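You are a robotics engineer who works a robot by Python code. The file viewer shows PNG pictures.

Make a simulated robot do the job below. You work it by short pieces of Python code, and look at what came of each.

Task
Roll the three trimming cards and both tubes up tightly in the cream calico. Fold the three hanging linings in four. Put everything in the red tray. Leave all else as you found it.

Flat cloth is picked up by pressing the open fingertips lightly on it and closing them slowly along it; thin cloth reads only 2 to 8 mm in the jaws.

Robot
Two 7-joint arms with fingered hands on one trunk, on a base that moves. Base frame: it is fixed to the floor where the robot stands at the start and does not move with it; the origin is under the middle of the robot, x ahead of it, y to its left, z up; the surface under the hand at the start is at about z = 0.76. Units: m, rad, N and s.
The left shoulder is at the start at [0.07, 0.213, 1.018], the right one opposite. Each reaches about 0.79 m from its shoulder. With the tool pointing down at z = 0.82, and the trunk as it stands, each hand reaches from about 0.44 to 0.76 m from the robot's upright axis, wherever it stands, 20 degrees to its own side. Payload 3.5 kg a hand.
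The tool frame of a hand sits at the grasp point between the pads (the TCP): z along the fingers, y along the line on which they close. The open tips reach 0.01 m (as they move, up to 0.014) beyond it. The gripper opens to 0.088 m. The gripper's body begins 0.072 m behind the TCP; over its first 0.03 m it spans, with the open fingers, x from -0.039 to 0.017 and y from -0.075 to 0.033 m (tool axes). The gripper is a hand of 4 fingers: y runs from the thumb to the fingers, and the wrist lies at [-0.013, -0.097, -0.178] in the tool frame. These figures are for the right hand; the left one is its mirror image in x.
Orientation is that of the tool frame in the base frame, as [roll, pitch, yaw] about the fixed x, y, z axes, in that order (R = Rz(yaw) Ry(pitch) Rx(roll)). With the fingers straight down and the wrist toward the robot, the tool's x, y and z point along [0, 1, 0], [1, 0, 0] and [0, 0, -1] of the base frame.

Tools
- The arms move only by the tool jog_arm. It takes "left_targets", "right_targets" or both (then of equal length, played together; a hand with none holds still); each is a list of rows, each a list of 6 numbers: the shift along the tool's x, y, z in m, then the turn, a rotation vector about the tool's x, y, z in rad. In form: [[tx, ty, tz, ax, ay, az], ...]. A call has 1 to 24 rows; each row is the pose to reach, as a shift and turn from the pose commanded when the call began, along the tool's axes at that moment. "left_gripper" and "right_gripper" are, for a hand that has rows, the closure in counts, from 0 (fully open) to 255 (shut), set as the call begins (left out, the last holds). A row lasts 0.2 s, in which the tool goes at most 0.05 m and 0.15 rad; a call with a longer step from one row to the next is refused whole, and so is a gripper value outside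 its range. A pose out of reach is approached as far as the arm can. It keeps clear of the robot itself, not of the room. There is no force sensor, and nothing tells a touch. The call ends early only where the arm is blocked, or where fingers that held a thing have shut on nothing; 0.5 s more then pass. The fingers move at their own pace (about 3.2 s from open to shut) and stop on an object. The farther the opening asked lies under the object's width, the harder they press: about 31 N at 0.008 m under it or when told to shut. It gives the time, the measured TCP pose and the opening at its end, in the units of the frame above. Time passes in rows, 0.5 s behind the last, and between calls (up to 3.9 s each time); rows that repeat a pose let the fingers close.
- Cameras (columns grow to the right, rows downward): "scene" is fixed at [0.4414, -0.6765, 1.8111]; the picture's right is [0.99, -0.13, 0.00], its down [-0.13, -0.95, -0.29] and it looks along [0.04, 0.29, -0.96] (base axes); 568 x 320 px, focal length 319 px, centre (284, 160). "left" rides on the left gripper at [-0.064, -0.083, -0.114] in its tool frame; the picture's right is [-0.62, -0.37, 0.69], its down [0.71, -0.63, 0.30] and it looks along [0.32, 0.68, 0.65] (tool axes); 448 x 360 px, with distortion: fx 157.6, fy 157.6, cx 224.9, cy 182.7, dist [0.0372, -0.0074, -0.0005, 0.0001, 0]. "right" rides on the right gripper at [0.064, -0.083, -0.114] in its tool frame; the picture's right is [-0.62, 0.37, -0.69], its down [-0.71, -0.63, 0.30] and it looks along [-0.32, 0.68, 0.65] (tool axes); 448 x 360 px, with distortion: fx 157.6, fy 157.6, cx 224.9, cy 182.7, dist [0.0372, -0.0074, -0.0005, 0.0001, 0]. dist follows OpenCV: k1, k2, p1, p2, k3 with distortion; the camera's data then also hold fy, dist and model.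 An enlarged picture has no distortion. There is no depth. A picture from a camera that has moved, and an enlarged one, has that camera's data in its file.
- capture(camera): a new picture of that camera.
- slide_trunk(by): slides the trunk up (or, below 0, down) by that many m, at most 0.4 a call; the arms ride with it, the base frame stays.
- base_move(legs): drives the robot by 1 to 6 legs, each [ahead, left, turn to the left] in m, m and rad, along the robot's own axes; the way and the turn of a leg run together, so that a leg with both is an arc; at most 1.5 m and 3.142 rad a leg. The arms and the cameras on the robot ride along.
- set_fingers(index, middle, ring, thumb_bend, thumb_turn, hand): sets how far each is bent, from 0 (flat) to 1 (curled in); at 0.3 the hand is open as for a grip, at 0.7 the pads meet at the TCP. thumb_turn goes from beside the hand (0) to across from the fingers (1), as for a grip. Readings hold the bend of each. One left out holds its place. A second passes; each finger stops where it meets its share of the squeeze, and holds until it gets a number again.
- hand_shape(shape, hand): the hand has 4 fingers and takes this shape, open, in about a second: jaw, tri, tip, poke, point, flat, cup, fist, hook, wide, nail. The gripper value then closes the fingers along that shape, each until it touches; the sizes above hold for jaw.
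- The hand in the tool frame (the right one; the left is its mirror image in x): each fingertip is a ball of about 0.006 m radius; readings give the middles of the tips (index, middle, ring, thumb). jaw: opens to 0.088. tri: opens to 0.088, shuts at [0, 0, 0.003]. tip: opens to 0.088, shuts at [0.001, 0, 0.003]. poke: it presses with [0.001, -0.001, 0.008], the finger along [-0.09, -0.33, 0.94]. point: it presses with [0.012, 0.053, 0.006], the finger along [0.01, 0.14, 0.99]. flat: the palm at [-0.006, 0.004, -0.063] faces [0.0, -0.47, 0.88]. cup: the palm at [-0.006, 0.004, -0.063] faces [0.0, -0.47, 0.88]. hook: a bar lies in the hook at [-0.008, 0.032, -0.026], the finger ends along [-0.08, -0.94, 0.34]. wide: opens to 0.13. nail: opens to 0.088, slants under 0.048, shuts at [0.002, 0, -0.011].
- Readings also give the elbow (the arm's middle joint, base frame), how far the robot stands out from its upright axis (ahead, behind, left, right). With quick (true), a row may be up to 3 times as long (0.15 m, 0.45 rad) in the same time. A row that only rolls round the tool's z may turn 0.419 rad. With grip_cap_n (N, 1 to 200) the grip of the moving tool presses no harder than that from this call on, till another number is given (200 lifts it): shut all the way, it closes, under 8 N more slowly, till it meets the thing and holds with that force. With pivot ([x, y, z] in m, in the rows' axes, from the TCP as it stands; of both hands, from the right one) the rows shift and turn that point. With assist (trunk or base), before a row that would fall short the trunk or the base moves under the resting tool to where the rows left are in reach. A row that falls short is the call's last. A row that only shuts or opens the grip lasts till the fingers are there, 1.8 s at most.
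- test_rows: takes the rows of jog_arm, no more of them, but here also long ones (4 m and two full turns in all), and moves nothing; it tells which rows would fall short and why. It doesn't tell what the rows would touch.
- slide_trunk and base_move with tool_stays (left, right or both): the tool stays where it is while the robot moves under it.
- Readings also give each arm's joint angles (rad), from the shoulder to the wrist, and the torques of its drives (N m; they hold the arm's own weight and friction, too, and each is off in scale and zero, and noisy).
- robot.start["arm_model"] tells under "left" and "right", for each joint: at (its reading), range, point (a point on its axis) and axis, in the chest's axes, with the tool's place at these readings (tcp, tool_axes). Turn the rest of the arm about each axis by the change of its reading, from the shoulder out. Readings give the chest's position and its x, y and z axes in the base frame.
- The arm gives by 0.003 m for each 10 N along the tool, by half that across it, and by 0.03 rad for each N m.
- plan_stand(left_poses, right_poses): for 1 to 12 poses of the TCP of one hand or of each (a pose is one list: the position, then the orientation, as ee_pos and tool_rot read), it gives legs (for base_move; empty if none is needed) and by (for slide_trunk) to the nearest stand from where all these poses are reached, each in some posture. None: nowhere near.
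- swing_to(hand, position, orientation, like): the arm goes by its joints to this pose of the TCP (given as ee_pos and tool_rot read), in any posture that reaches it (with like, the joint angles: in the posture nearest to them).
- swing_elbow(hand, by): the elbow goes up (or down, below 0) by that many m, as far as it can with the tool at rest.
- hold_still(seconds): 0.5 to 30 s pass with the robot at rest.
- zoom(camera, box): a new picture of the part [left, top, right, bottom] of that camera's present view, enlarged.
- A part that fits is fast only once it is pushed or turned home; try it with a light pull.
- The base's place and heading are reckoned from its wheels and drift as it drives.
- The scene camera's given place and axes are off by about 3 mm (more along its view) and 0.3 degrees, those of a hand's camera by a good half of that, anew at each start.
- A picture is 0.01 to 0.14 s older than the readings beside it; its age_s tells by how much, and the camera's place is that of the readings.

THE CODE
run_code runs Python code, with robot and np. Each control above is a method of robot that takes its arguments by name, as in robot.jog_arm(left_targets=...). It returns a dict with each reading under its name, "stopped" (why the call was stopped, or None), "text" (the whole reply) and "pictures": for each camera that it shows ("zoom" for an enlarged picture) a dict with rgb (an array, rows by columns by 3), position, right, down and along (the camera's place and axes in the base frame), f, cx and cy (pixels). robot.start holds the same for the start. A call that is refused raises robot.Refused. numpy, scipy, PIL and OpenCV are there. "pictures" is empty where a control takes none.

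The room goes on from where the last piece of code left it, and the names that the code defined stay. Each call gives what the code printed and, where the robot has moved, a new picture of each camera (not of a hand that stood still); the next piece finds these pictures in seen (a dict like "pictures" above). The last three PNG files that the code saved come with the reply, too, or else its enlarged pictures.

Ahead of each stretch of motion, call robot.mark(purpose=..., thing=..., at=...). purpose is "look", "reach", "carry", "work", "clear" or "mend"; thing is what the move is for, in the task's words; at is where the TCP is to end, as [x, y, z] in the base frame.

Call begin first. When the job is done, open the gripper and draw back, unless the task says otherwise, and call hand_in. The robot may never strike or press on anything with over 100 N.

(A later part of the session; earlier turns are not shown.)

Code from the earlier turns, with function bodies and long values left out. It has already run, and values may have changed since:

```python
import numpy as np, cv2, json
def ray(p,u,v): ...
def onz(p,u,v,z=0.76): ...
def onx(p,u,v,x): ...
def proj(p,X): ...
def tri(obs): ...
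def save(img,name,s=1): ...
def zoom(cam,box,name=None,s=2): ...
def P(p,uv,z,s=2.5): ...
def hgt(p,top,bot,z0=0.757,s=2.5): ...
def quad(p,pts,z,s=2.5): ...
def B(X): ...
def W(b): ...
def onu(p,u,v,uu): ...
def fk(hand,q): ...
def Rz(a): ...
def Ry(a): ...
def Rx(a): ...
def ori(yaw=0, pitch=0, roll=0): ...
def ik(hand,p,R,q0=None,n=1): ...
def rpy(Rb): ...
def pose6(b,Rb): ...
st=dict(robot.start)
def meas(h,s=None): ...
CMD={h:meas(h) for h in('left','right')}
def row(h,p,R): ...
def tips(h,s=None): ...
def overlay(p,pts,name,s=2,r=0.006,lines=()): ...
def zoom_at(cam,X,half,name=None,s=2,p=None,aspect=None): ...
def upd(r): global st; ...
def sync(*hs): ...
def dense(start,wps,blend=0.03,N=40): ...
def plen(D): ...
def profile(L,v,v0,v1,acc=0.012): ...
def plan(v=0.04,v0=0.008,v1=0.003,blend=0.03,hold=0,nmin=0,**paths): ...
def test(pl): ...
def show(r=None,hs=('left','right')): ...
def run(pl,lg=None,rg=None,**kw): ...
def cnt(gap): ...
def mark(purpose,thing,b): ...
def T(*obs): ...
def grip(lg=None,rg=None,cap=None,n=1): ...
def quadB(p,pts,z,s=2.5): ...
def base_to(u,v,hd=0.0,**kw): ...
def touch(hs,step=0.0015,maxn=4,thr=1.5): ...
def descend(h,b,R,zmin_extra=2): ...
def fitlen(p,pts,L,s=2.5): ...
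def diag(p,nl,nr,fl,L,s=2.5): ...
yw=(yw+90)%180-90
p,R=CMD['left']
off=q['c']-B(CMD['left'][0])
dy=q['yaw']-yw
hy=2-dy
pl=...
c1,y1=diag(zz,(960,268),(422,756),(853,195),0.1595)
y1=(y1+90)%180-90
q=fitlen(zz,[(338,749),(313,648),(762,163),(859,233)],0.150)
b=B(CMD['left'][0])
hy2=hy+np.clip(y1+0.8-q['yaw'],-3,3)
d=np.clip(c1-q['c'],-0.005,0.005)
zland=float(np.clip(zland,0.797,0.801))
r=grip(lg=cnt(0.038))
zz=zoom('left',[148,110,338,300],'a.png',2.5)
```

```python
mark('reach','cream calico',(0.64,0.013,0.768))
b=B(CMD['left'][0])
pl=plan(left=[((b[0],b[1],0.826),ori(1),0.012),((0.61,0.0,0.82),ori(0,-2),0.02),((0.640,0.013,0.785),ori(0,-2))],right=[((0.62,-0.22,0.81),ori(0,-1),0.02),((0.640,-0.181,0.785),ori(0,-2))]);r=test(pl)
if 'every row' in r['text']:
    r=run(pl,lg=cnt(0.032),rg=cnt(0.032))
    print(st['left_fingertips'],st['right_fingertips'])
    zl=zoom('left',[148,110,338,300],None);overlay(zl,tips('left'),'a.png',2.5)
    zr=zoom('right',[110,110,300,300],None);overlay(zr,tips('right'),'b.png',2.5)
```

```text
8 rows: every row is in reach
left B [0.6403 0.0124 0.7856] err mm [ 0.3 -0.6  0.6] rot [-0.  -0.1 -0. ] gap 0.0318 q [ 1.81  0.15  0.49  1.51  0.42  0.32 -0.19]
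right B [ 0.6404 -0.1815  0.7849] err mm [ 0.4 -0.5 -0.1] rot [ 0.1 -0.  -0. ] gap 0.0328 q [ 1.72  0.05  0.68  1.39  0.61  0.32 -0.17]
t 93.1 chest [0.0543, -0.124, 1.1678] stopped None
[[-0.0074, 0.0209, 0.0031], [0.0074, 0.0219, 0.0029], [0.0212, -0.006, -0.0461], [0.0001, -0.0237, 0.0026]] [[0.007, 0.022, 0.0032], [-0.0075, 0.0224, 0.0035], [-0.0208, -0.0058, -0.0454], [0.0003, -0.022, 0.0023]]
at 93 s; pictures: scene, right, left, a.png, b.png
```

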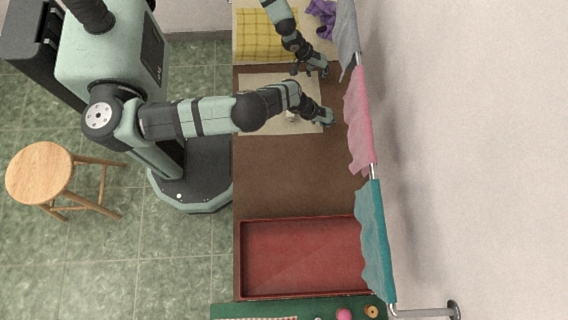

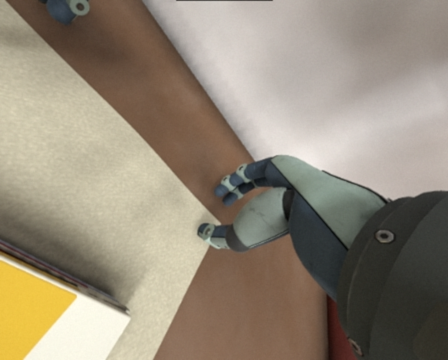

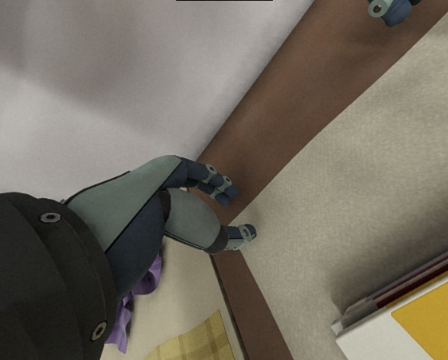

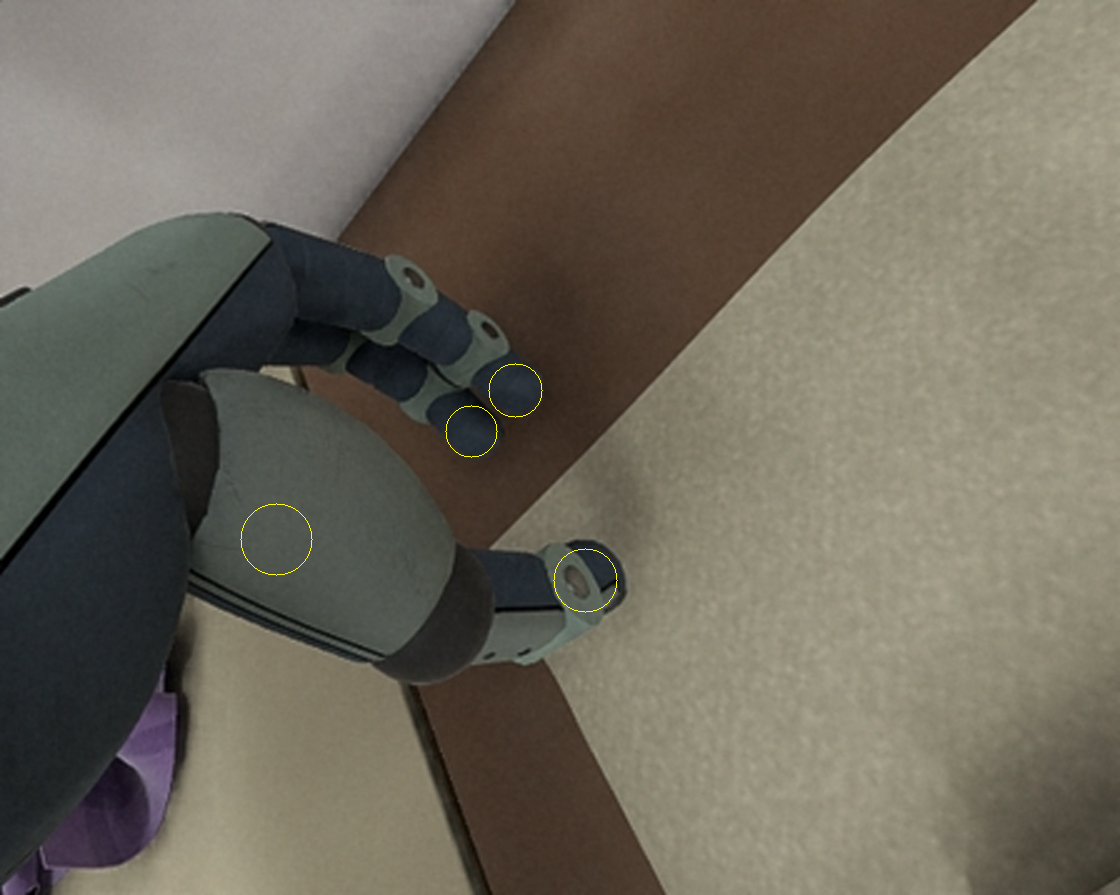

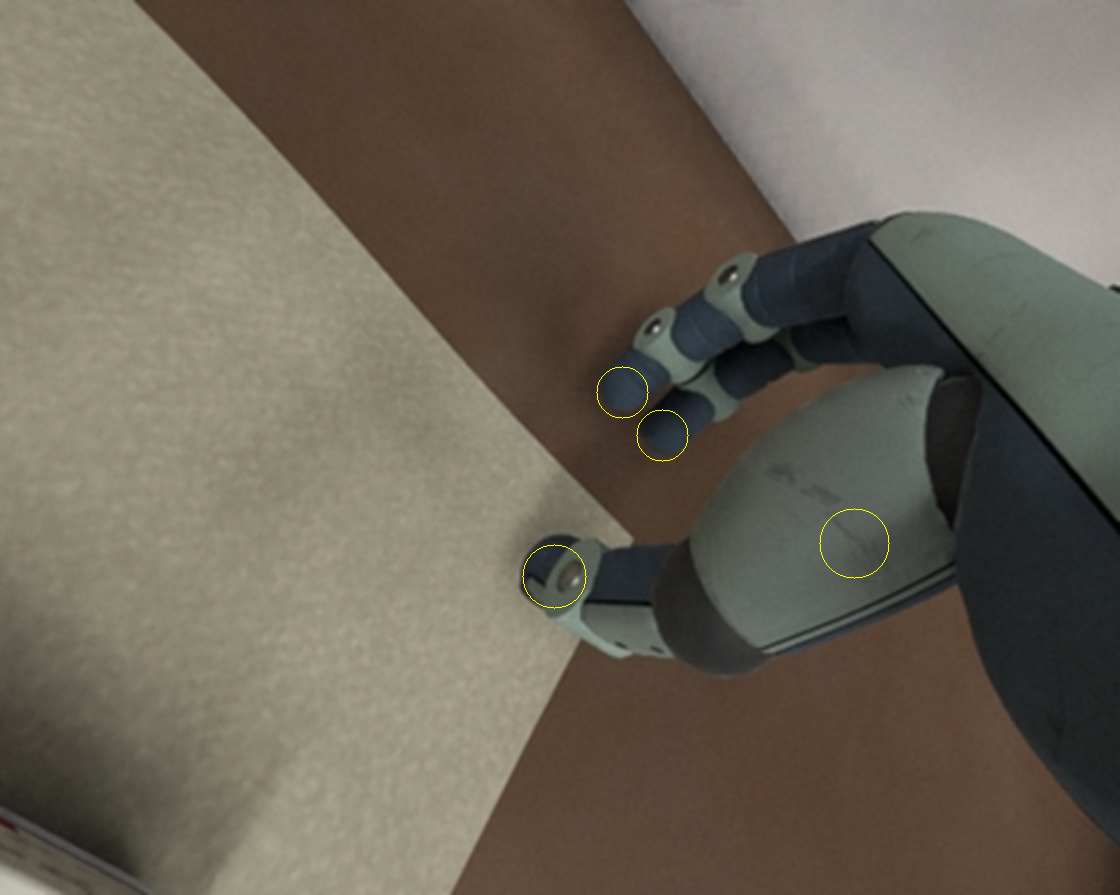

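```python
eL=[B(P(zl,q,0.7595)) for q in [(492,548),(600,440),(800,225),(1036,0)]];print(eL,'side',B(P(zl,(545,660),0.7595)))
eR=[B(P(zr,q,0.758)) for q in [(634,540),(500,402),(300,178),(135,0)]];print(eR)
uL=eL[1][0];uR=np.interp(-0.181,[e[1] for e in eR],[e[0] for e in eR]);print(uL,uR)
pl=plan(v1=0.0015,left=[((uL-0.0155,0.013,0.775),ori(0,-2),0.004),((uL-0.0155,0.013,0.7665),ori(0,-2))],right=[((uR-0.0155,-0.181,0.774),ori(0,-2),0.004),((uR-0.0155,-0.181,0.7650),ori(0,-2))])
print(st['left_joint torques'],st['right_joint torques'])
r=run(pl);print(st['left_joint torques'],st['right_joint torques'])
print(st['left_fingertips'],st['right_fingertips'])
```

```text
[array([0.6505, 0.0437, 0.7595]), array([0.6505, 0.0038, 0.7595]), array([ 0.653 , -0.0594,  0.7595]), array([ 0.6511, -0.114 ,  0.7595])] side [0.6205 0.0442 0.7595]
[array([ 0.652 , -0.2097,  0.758 ]), array([ 0.6526, -0.1603,  0.758 ]), array([ 0.6565, -0.0974,  0.758 ]), array([ 0.6581, -0.0556,  0.758 ])]
0.6505083539359393 0.6523514310550422
[14.82, -0.09, 2.46, -3.39, -0.13, 0.32, 0.01] [16.97, 0.74, 3.43, -2.48, -0.2, 0.33, 0.02]
left B [0.6349 0.0123 0.7676] err mm [-0.1 -0.7  1.1] rot [-0.  -0.3 -0. ] gap 0.0325 q [ 1.76  0.14  0.48  1.48  0.4   0.35 -0.19]
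right B [ 0.6378 -0.1822  0.767 ] err mm [ 0.9 -1.2  2. ] rot [ 0.1 -0.3 -0.1] gap 0.0325 q [ 1.67  0.04  0.66  1.36  0.58  0.34 -0.18]
t 94.9 chest [0.0532, -0.1241, 1.1676] stopped None
[13.39, 0.72, 1.82, -2.45, -0.16, 0.13, -0.01] [14.19, 0.15, 2.75, -1.98, -0.15, -0.11, -0.03]
[[-0.0072, 0.0217, 0.0022], [0.0089, 0.0218, 0.0035], [0.0212, -0.006, -0.0461], [0.0005, -0.022, 0.0024]] [[0.007, 0.022, 0.0032], [-0.0075, 0.0224, 0.0035], [-0.0208, -0.0058, -0.0454], [0.0003, -0.022, 0.0023]]
at 95 s; pictures: scene, right, left
```

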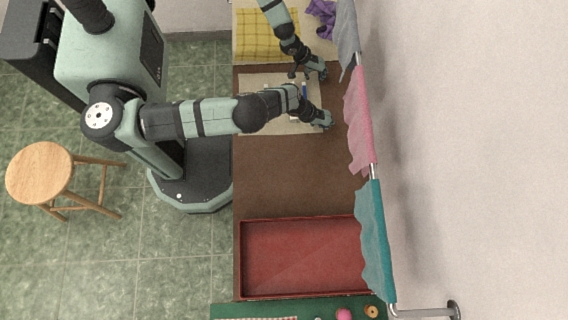

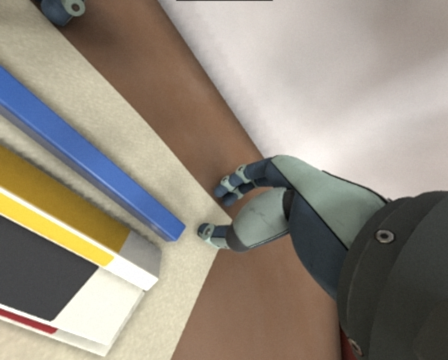

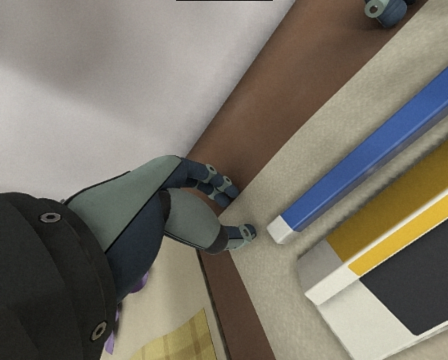

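```python
save(seen['left']['rgb'],'a.png',2.5);save(seen['right']['rgb'],'b.png',2.5)
zs=zoom('scene',[235,60,375,139],'c.png',2)
Lc,Rc=seen['left'],seen['right']
```

```text
at 95 s; pictures: a.png, b.png, c.png
```

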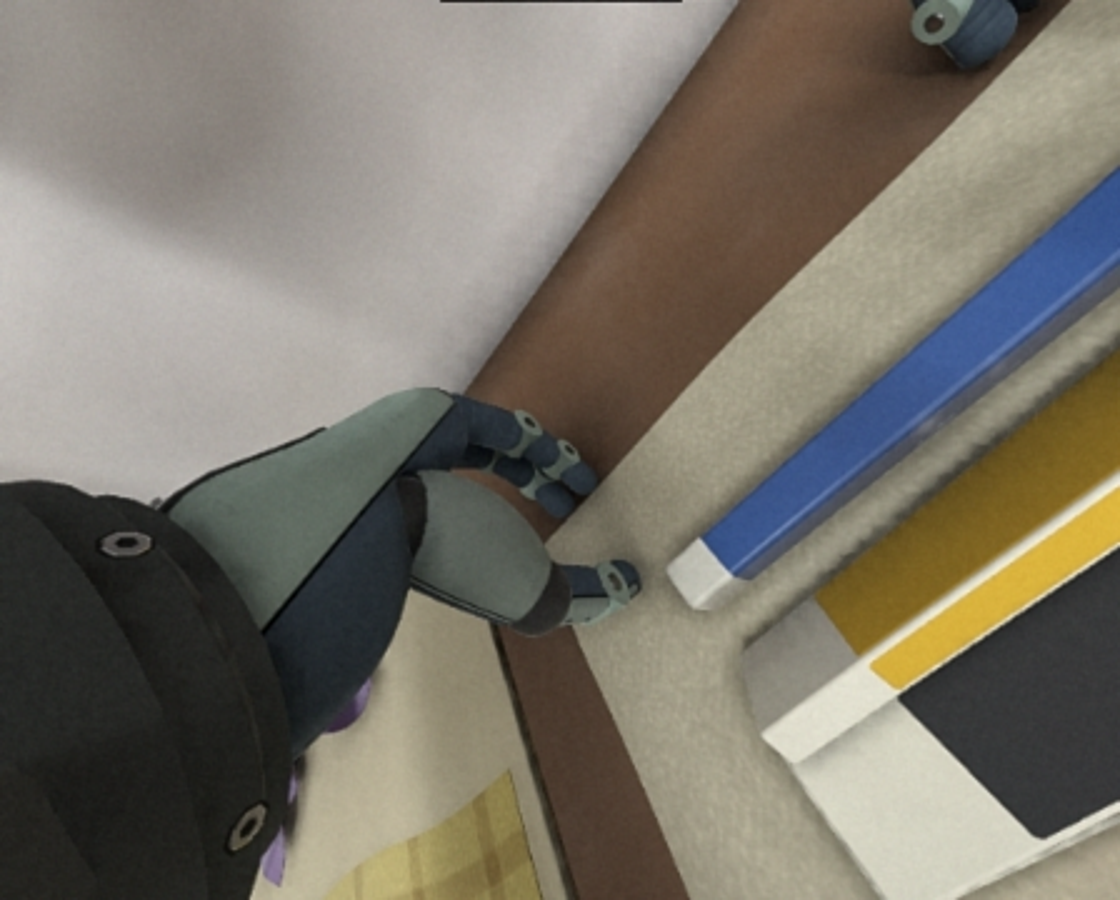

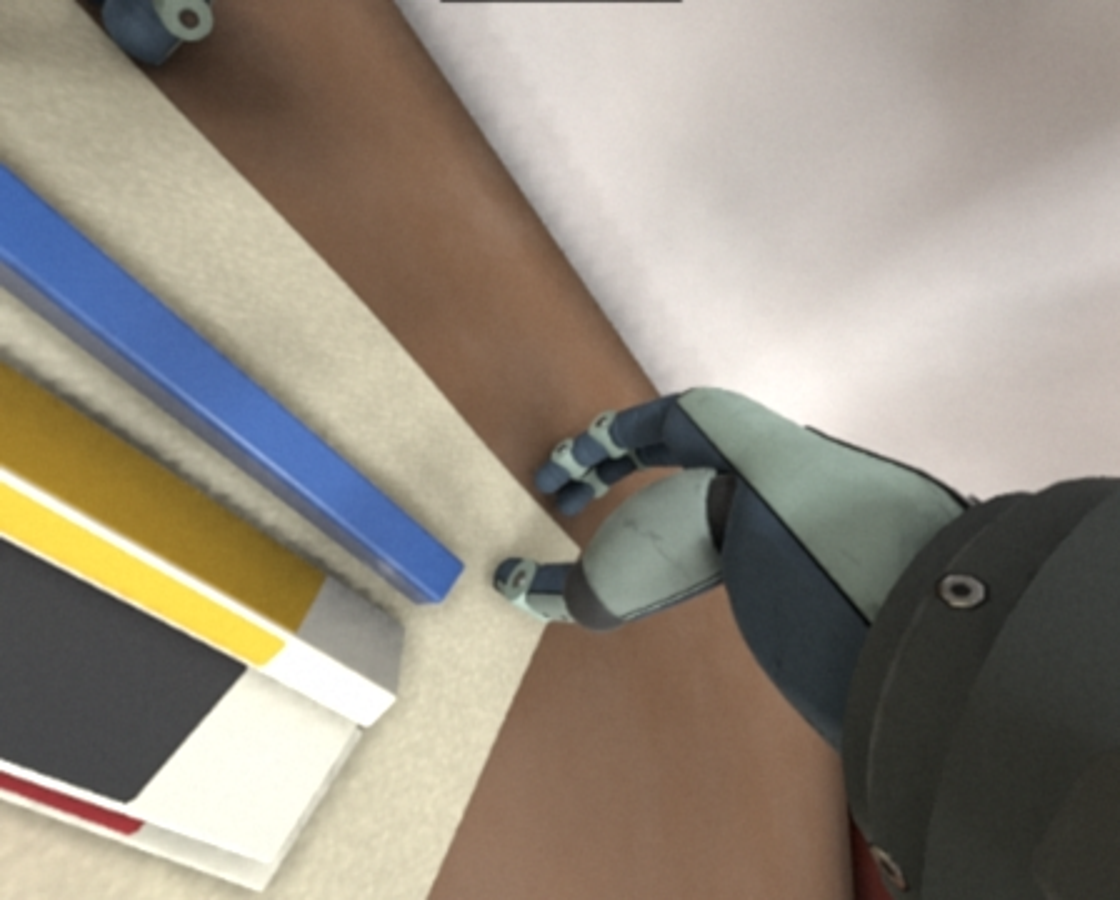

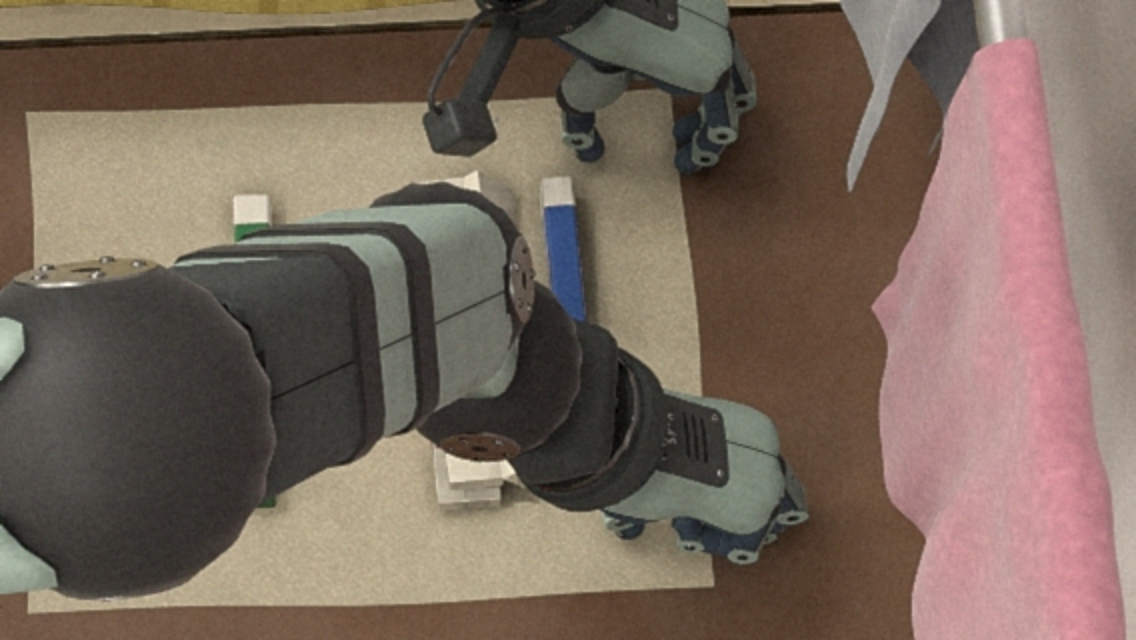

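```python
print('blue L',B(P(Lc,(700,538),0.772)),B(P(Lc,(735,577),0.772)),'R',B(P(Rc,(463,567),0.772)),B(P(Rc,(438,601),0.772)))
print('black L',B(P(Lc,(790,765),0.776)),B(P(Lc,(900,698),0.776)),B(P(Lc,(1040,838),0.776)),'R',B(P(Rc,(362,727),0.776)),B(P(Rc,(268,862),0.776)))
print('red R',B(P(Rc,(262,890),0.7675)))
print('yellow low L',B(P(Lc,(742,652),0.759)),B(P(Lc,(742,652),0.764)),'top',B(P(Lc,(762,734),0.783)),B(P(Lc,(792,765),0.778)))
print('yellow low R',B(P(Rc,(403,627),0.759)),B(P(Rc,(403,627),0.764)),'top',B(P(Rc,(396,697),0.783)),B(P(Rc,(368,727),0.778)))
print('green S',B(P(zs,(252,195),0.772,2)),B(P(zs,(266,500),0.772,2)),'blue S',B(P(zs,(556,178),0.772,2)),'red S',B(P(zs,(437,495),0.768,2)),B(P(zs,(501,495),0.768,2)))
za_=zoom('right',[0,130,224,360],'a.png',2.5)
zb_=zoom('left',[260,130,448,360],'b.png',2.5)
```

```text
blue L [ 0.601  -0.0214  0.772 ] [ 0.5869 -0.0221  0.772 ] R [ 0.6044 -0.1614  0.772 ] [ 0.5924 -0.1608  0.772 ]
black L [ 0.5511 -0.0067  0.776 ] [ 0.5516 -0.0331  0.776 ] [ 0.5308 -0.0343  0.776 ] R [ 0.5611 -0.1612  0.776 ] [ 0.5389 -0.1605  0.776 ]
red R [ 0.534  -0.1661  0.7675]
yellow low L [ 0.5745 -0.0067  0.759 ] [ 0.5738 -0.0085  0.764 ] top [ 0.5573 -0.0082  0.783 ] [ 0.551  -0.0079  0.778 ]
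yellow low R [ 0.585  -0.1614  0.759 ] [ 0.5839 -0.1597  0.764 ] top [ 0.5681 -0.1611  0.783 ] [ 0.5616 -0.1615  0.778 ]
green S [ 0.4603 -0.022   0.772 ] [ 0.4618 -0.1725  0.772 ] blue S [ 0.5986 -0.0198  0.772 ] red S [ 0.5367 -0.1719  0.768 ] [ 0.5647 -0.1732  0.768 ]
at 95 s; pictures: a.png, b.png
```

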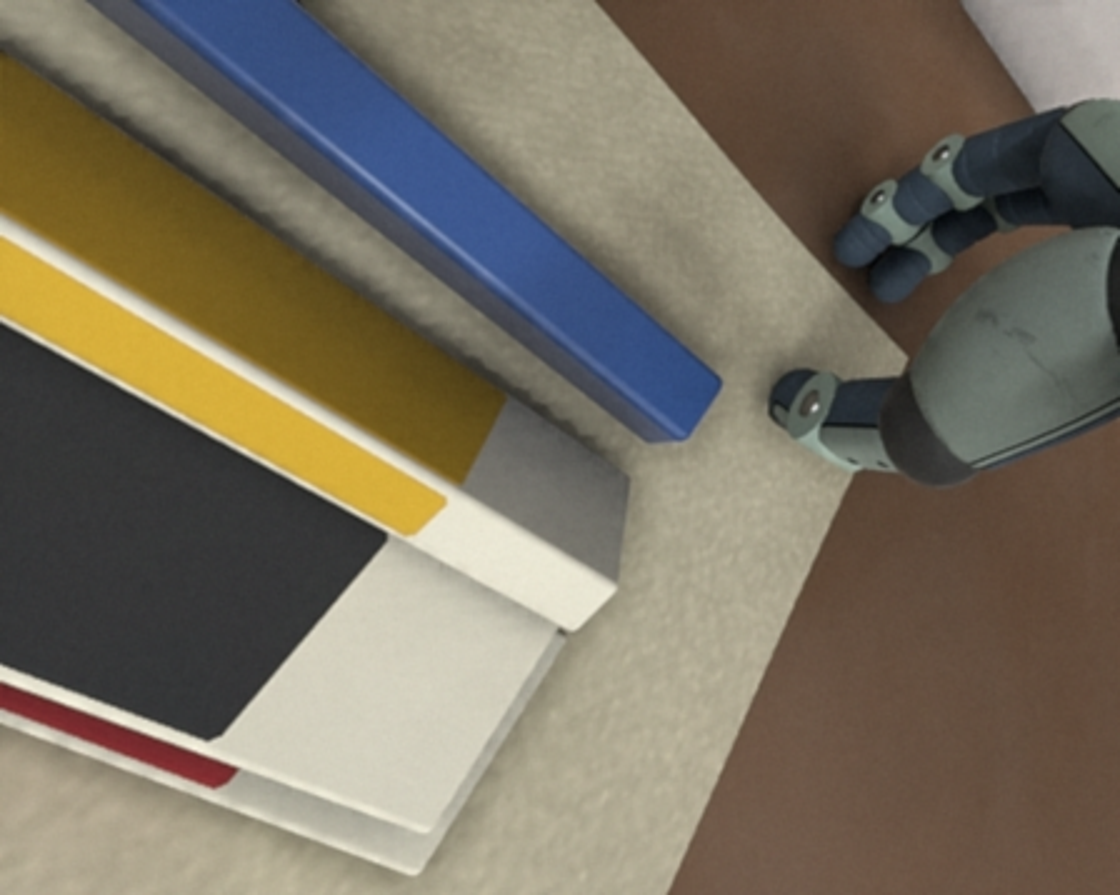

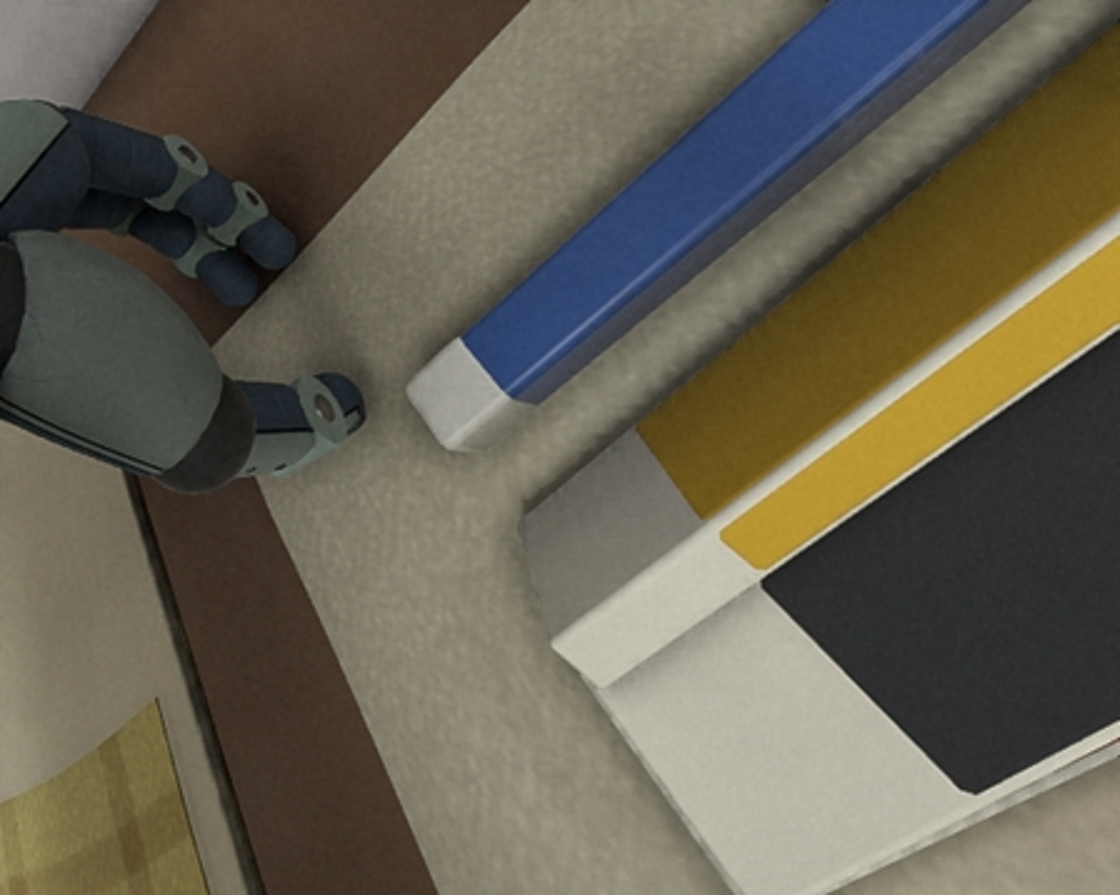

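```python
mark('work','cream calico',(0.60,0.013,0.80))
def shift_rows(h,d,n,hold=0):
    p,R=CMD[h];return [(p+W(d)*min(1,(i+1)/n),R) for i in range(n+hold)]
pl={'left':shift_rows('left',(-0.012,0,-0.0005),6,3),'right':shift_rows('right',(-0.012,0,0),6,3)}
r=run(pl,lg=255,rg=255,grip_cap_n=15)
print(st['left_fingertips'],st['right_fingertips'])
za_=zoom('right',[100,140,280,300],'a.png',2.5)
zb_=zoom('left',[168,140,348,300],'b.png',2.5)
zs=zoom('scene',[235,60,375,139],'c.png',2)
```

```text
left B [0.6224 0.0126 0.767 ] err mm [-0.6 -0.4  1. ] rot [-0.  -0.1 -0. ] gap 0.0 q [ 1.77  0.15  0.48  1.54  0.41  0.38 -0.18]
right B [ 0.6259 -0.1818  0.7675] err mm [ 1.1 -0.8  2.5] rot [ 0.1 -0.2 -0. ] gap 0.0 q [ 1.69  0.04  0.66  1.41  0.59  0.37 -0.15]
t 97.2 chest [0.0529, -0.1239, 1.1675] stopped None
[[-0.0074, -0.0003, 0.0039], [0.007, -0.0017, 0.0024], [0.0206, -0.0063, -0.0484], [-0.0012, -0.0013, 0.0025]] [[0.0081, 0.0009, 0.0036], [-0.0072, -0.0005, 0.0037], [-0.0208, -0.0058, -0.0454], [-0.0005, -0.0067, 0.0038]]
at 98 s; pictures: scene, right, left, a.png, b.png, c.png
```

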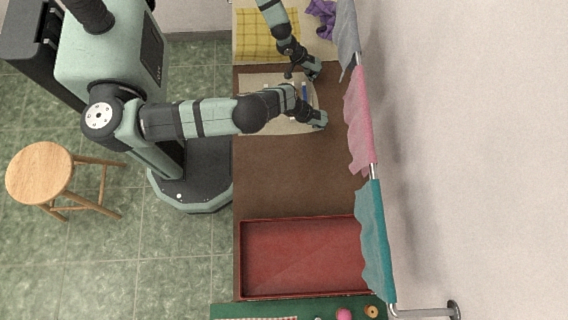

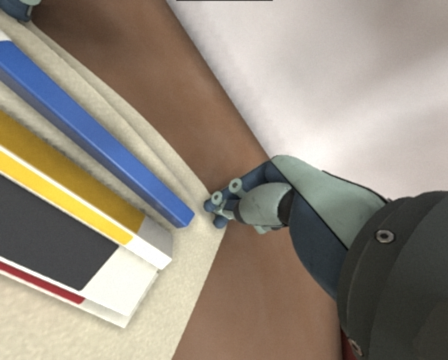

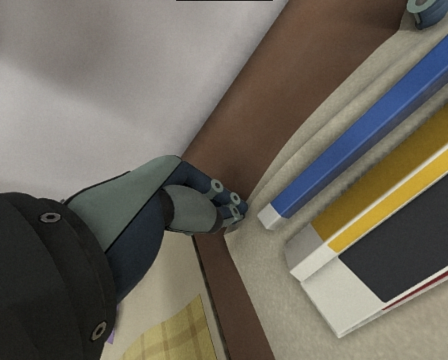

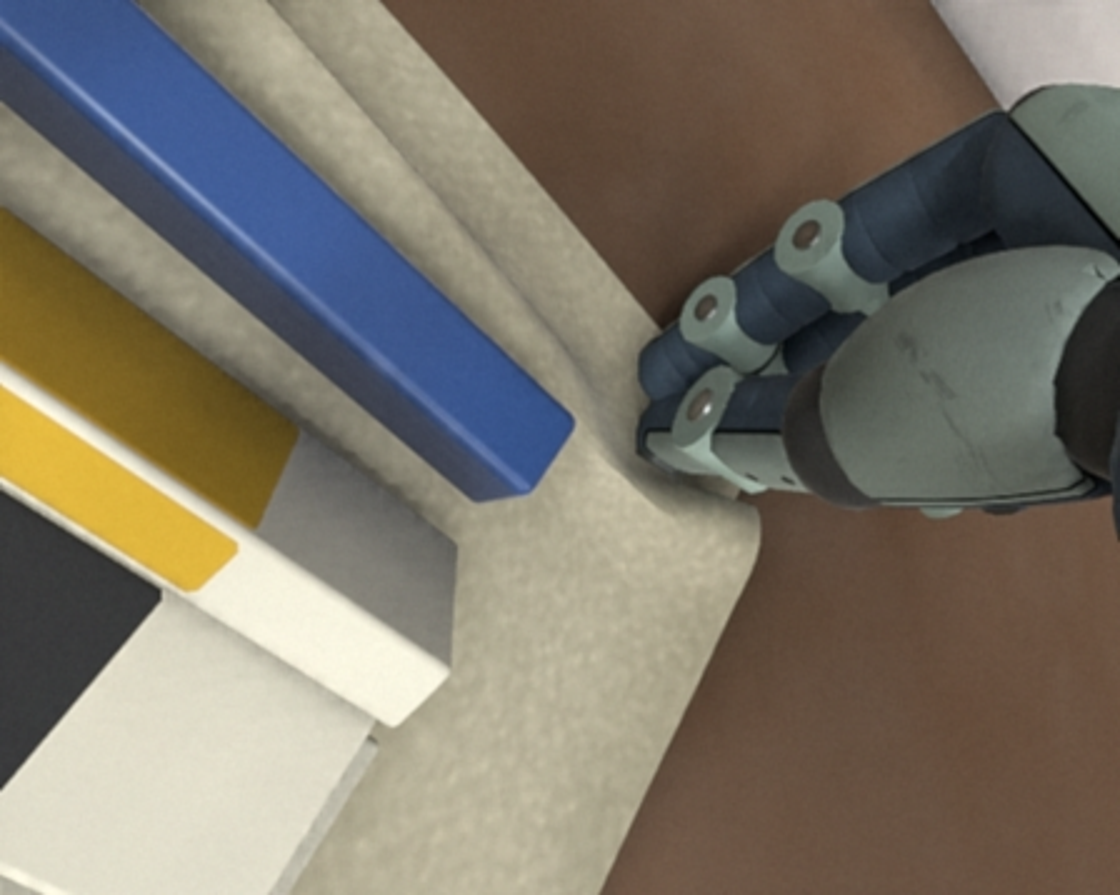

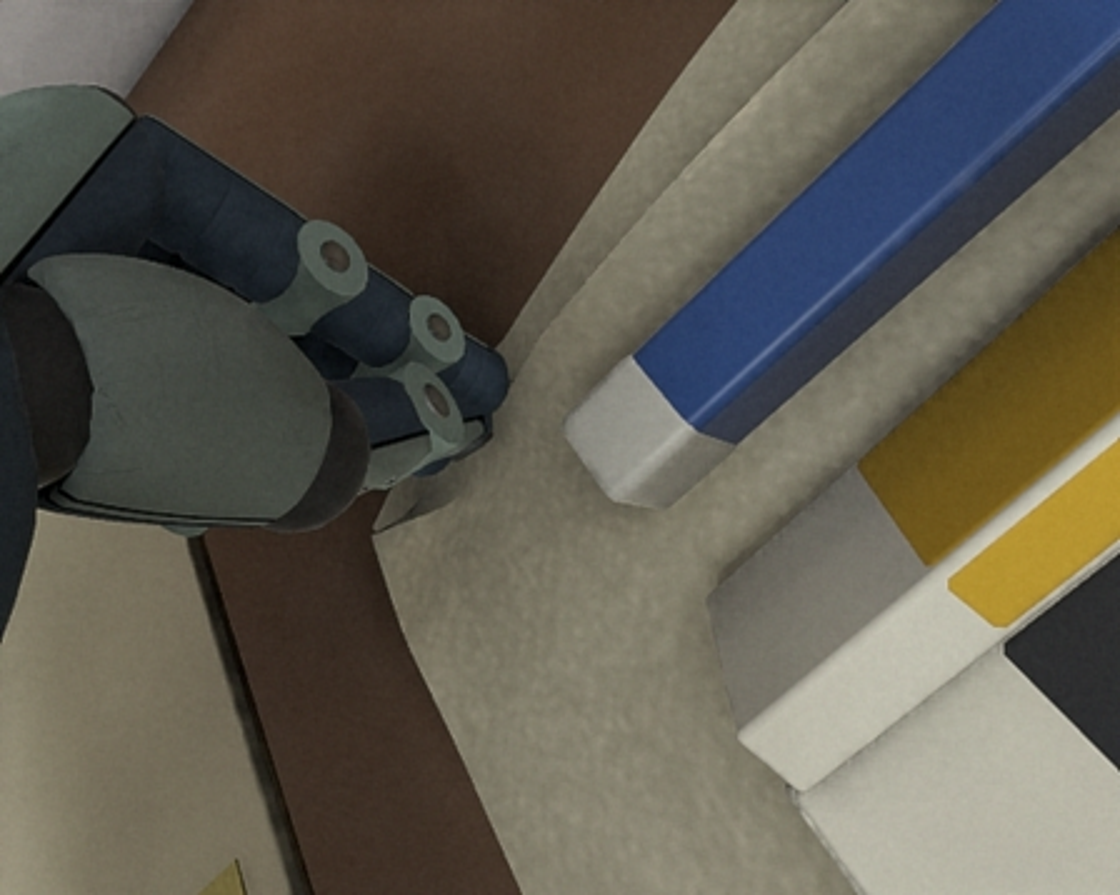

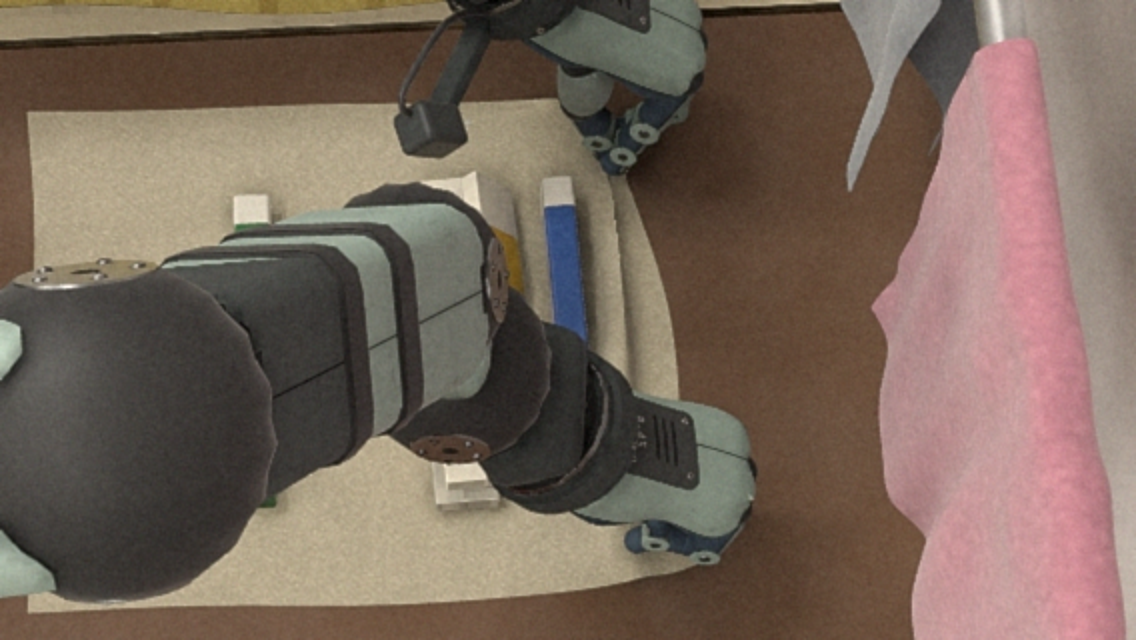

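```python
pl={'left':shift_rows('left',(-0.004,0,0.022),4),'right':shift_rows('right',(-0.004,0,0.023),4)}
r=run(pl)
print(st['left_fingertips'],st['right_fingertips'])
za_=zoom('right',[100,140,280,300],'a.png',2.5)
zb_=zoom('left',[168,140,348,300],'b.png',2.5)
zs=zoom('scene',[235,60,375,139],'c.png',2)
```

```text
left B [0.6186 0.012  0.7876] err mm [-0.4 -1.  -0.4] rot [-0.  -0.1 -0. ] gap 0.0 q [ 1.84  0.16  0.48  1.61  0.44  0.38 -0.15]
right B [ 0.6212 -0.1823  0.7879] err mm [ 0.4 -1.3 -0.1] rot [ 0.1 -0.  -0. ] gap 0.0 q [ 1.75  0.06  0.68  1.49  0.63  0.37 -0.12]
t 99.3 chest [0.0543, -0.1242, 1.1677] stopped None
[[-0.008, 0.0028, 0.0039], [0.0082, -0.0009, 0.0019], [0.0212, -0.005, -0.0513], [-0.0012, -0.0013, 0.0025]] [[0.0081, 0.0019, 0.0043], [-0.0079, -0.0062, -0.0012], [-0.021, -0.0061, -0.0494], [-0.0002, 0.0031, 0.0017]]
at 100 s; pictures: scene, right, left, a.png, b.png, c.png
```

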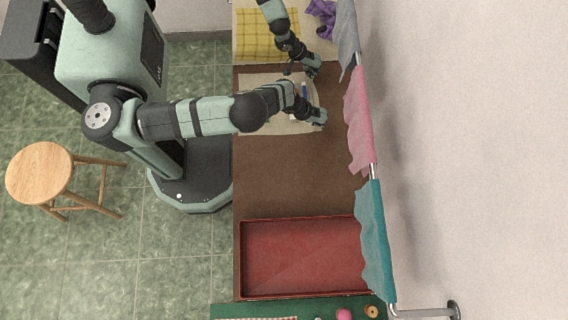

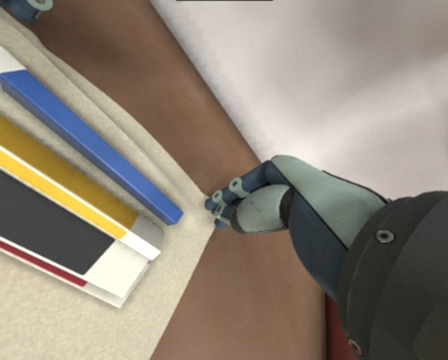

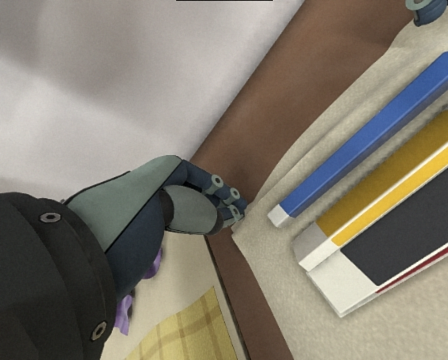

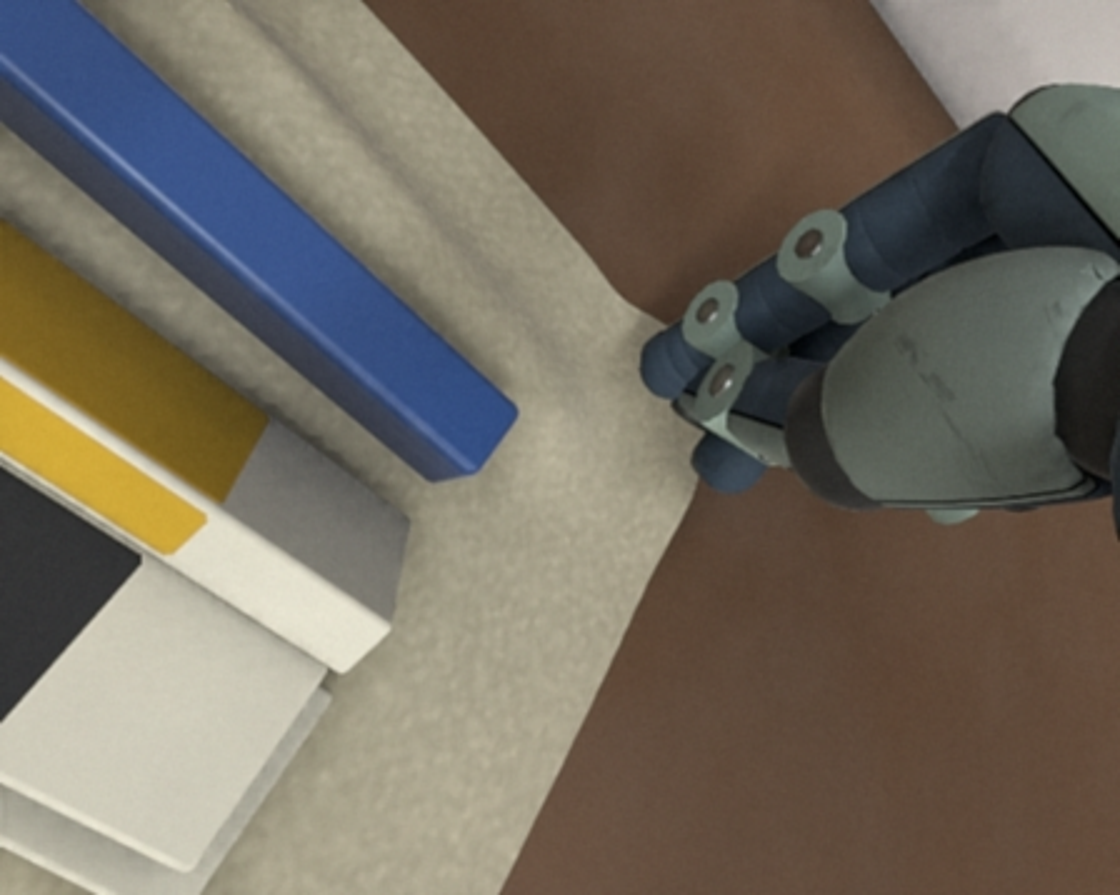

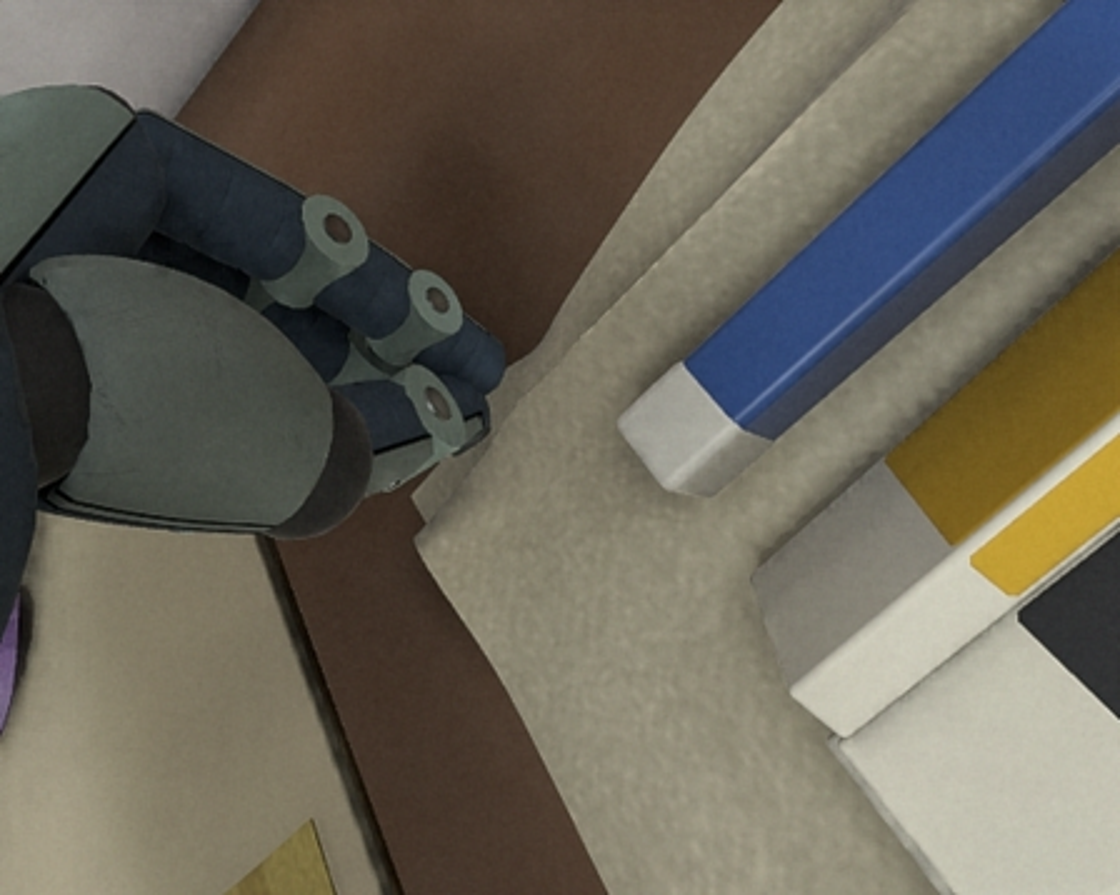

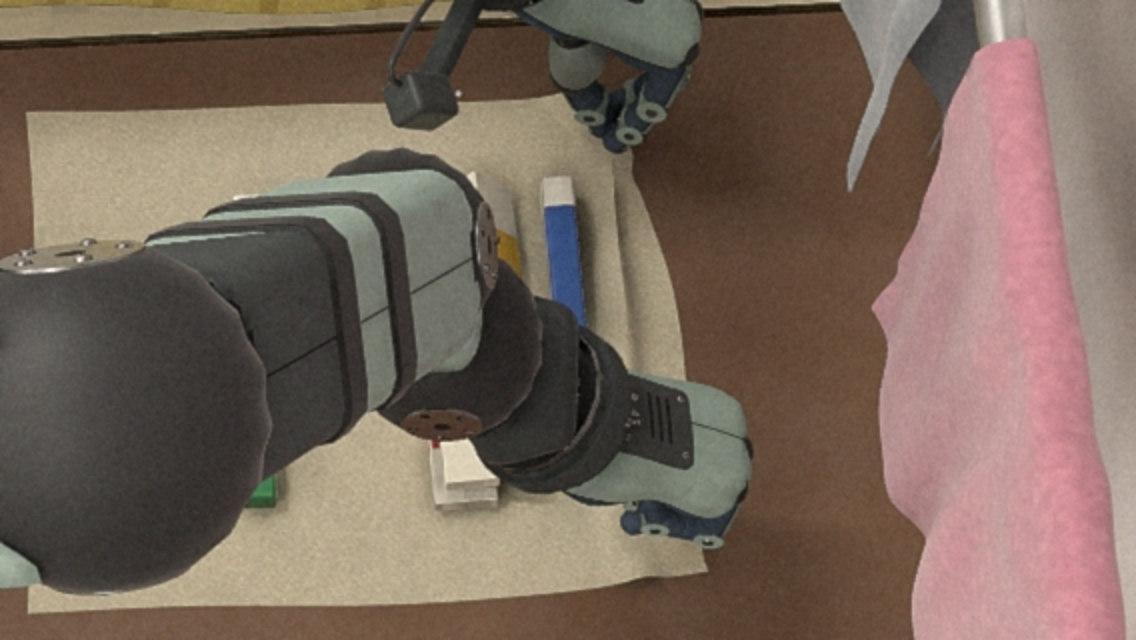

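```python
mark('mend','green tube',(0.457,-0.087,0.77))
pl=plan(left=[((0.62,0.04,0.82),ori(0),0.02),((0.61,0.13,0.85),ori(0))],right=[((0.60,-0.18,0.815),ori(0),0.02),((0.47,-0.095,0.815),ori(0),0.02),((0.457,-0.087,0.79),ori(0))]);r=test(pl)
if 'every row' in r['text']:
    r=run(pl,lg=cnt(0.045),rg=cnt(0.03))
    print(st['right_fingertips'])
    zz=zoom('right',[70,70,300,300],'a.png',2.5)
    zs=zoom('scene',[235,60,375,139],'c.png',2)
```

```text
9 rows: every row is in reach
left B [0.6096 0.1297 0.8497] err mm [-0.4 -0.3 -0.3] rot [ 0.  -0.1  0.2] gap 0.0445 q [ 2.1   0.47  0.29  1.82  0.25  0.35 -0.41]
right B [ 0.4575 -0.0874  0.7898] err mm [ 0.5 -0.4 -0.2] rot [-0.2  0.1  0.2] gap 0.0299 q [ 1.72 -0.28  0.87  1.86  1.17  0.61  0.61]
t 102.1 chest [0.0535, -0.123, 1.1673] stopped None
[[0.0073, 0.0216, 0.002], [-0.0081, 0.0217, 0.0032], [-0.0213, -0.007, -0.0464], [-0.0001, -0.0227, 0.0027]]
at 102 s; pictures: scene, right, left, a.png, c.png
```

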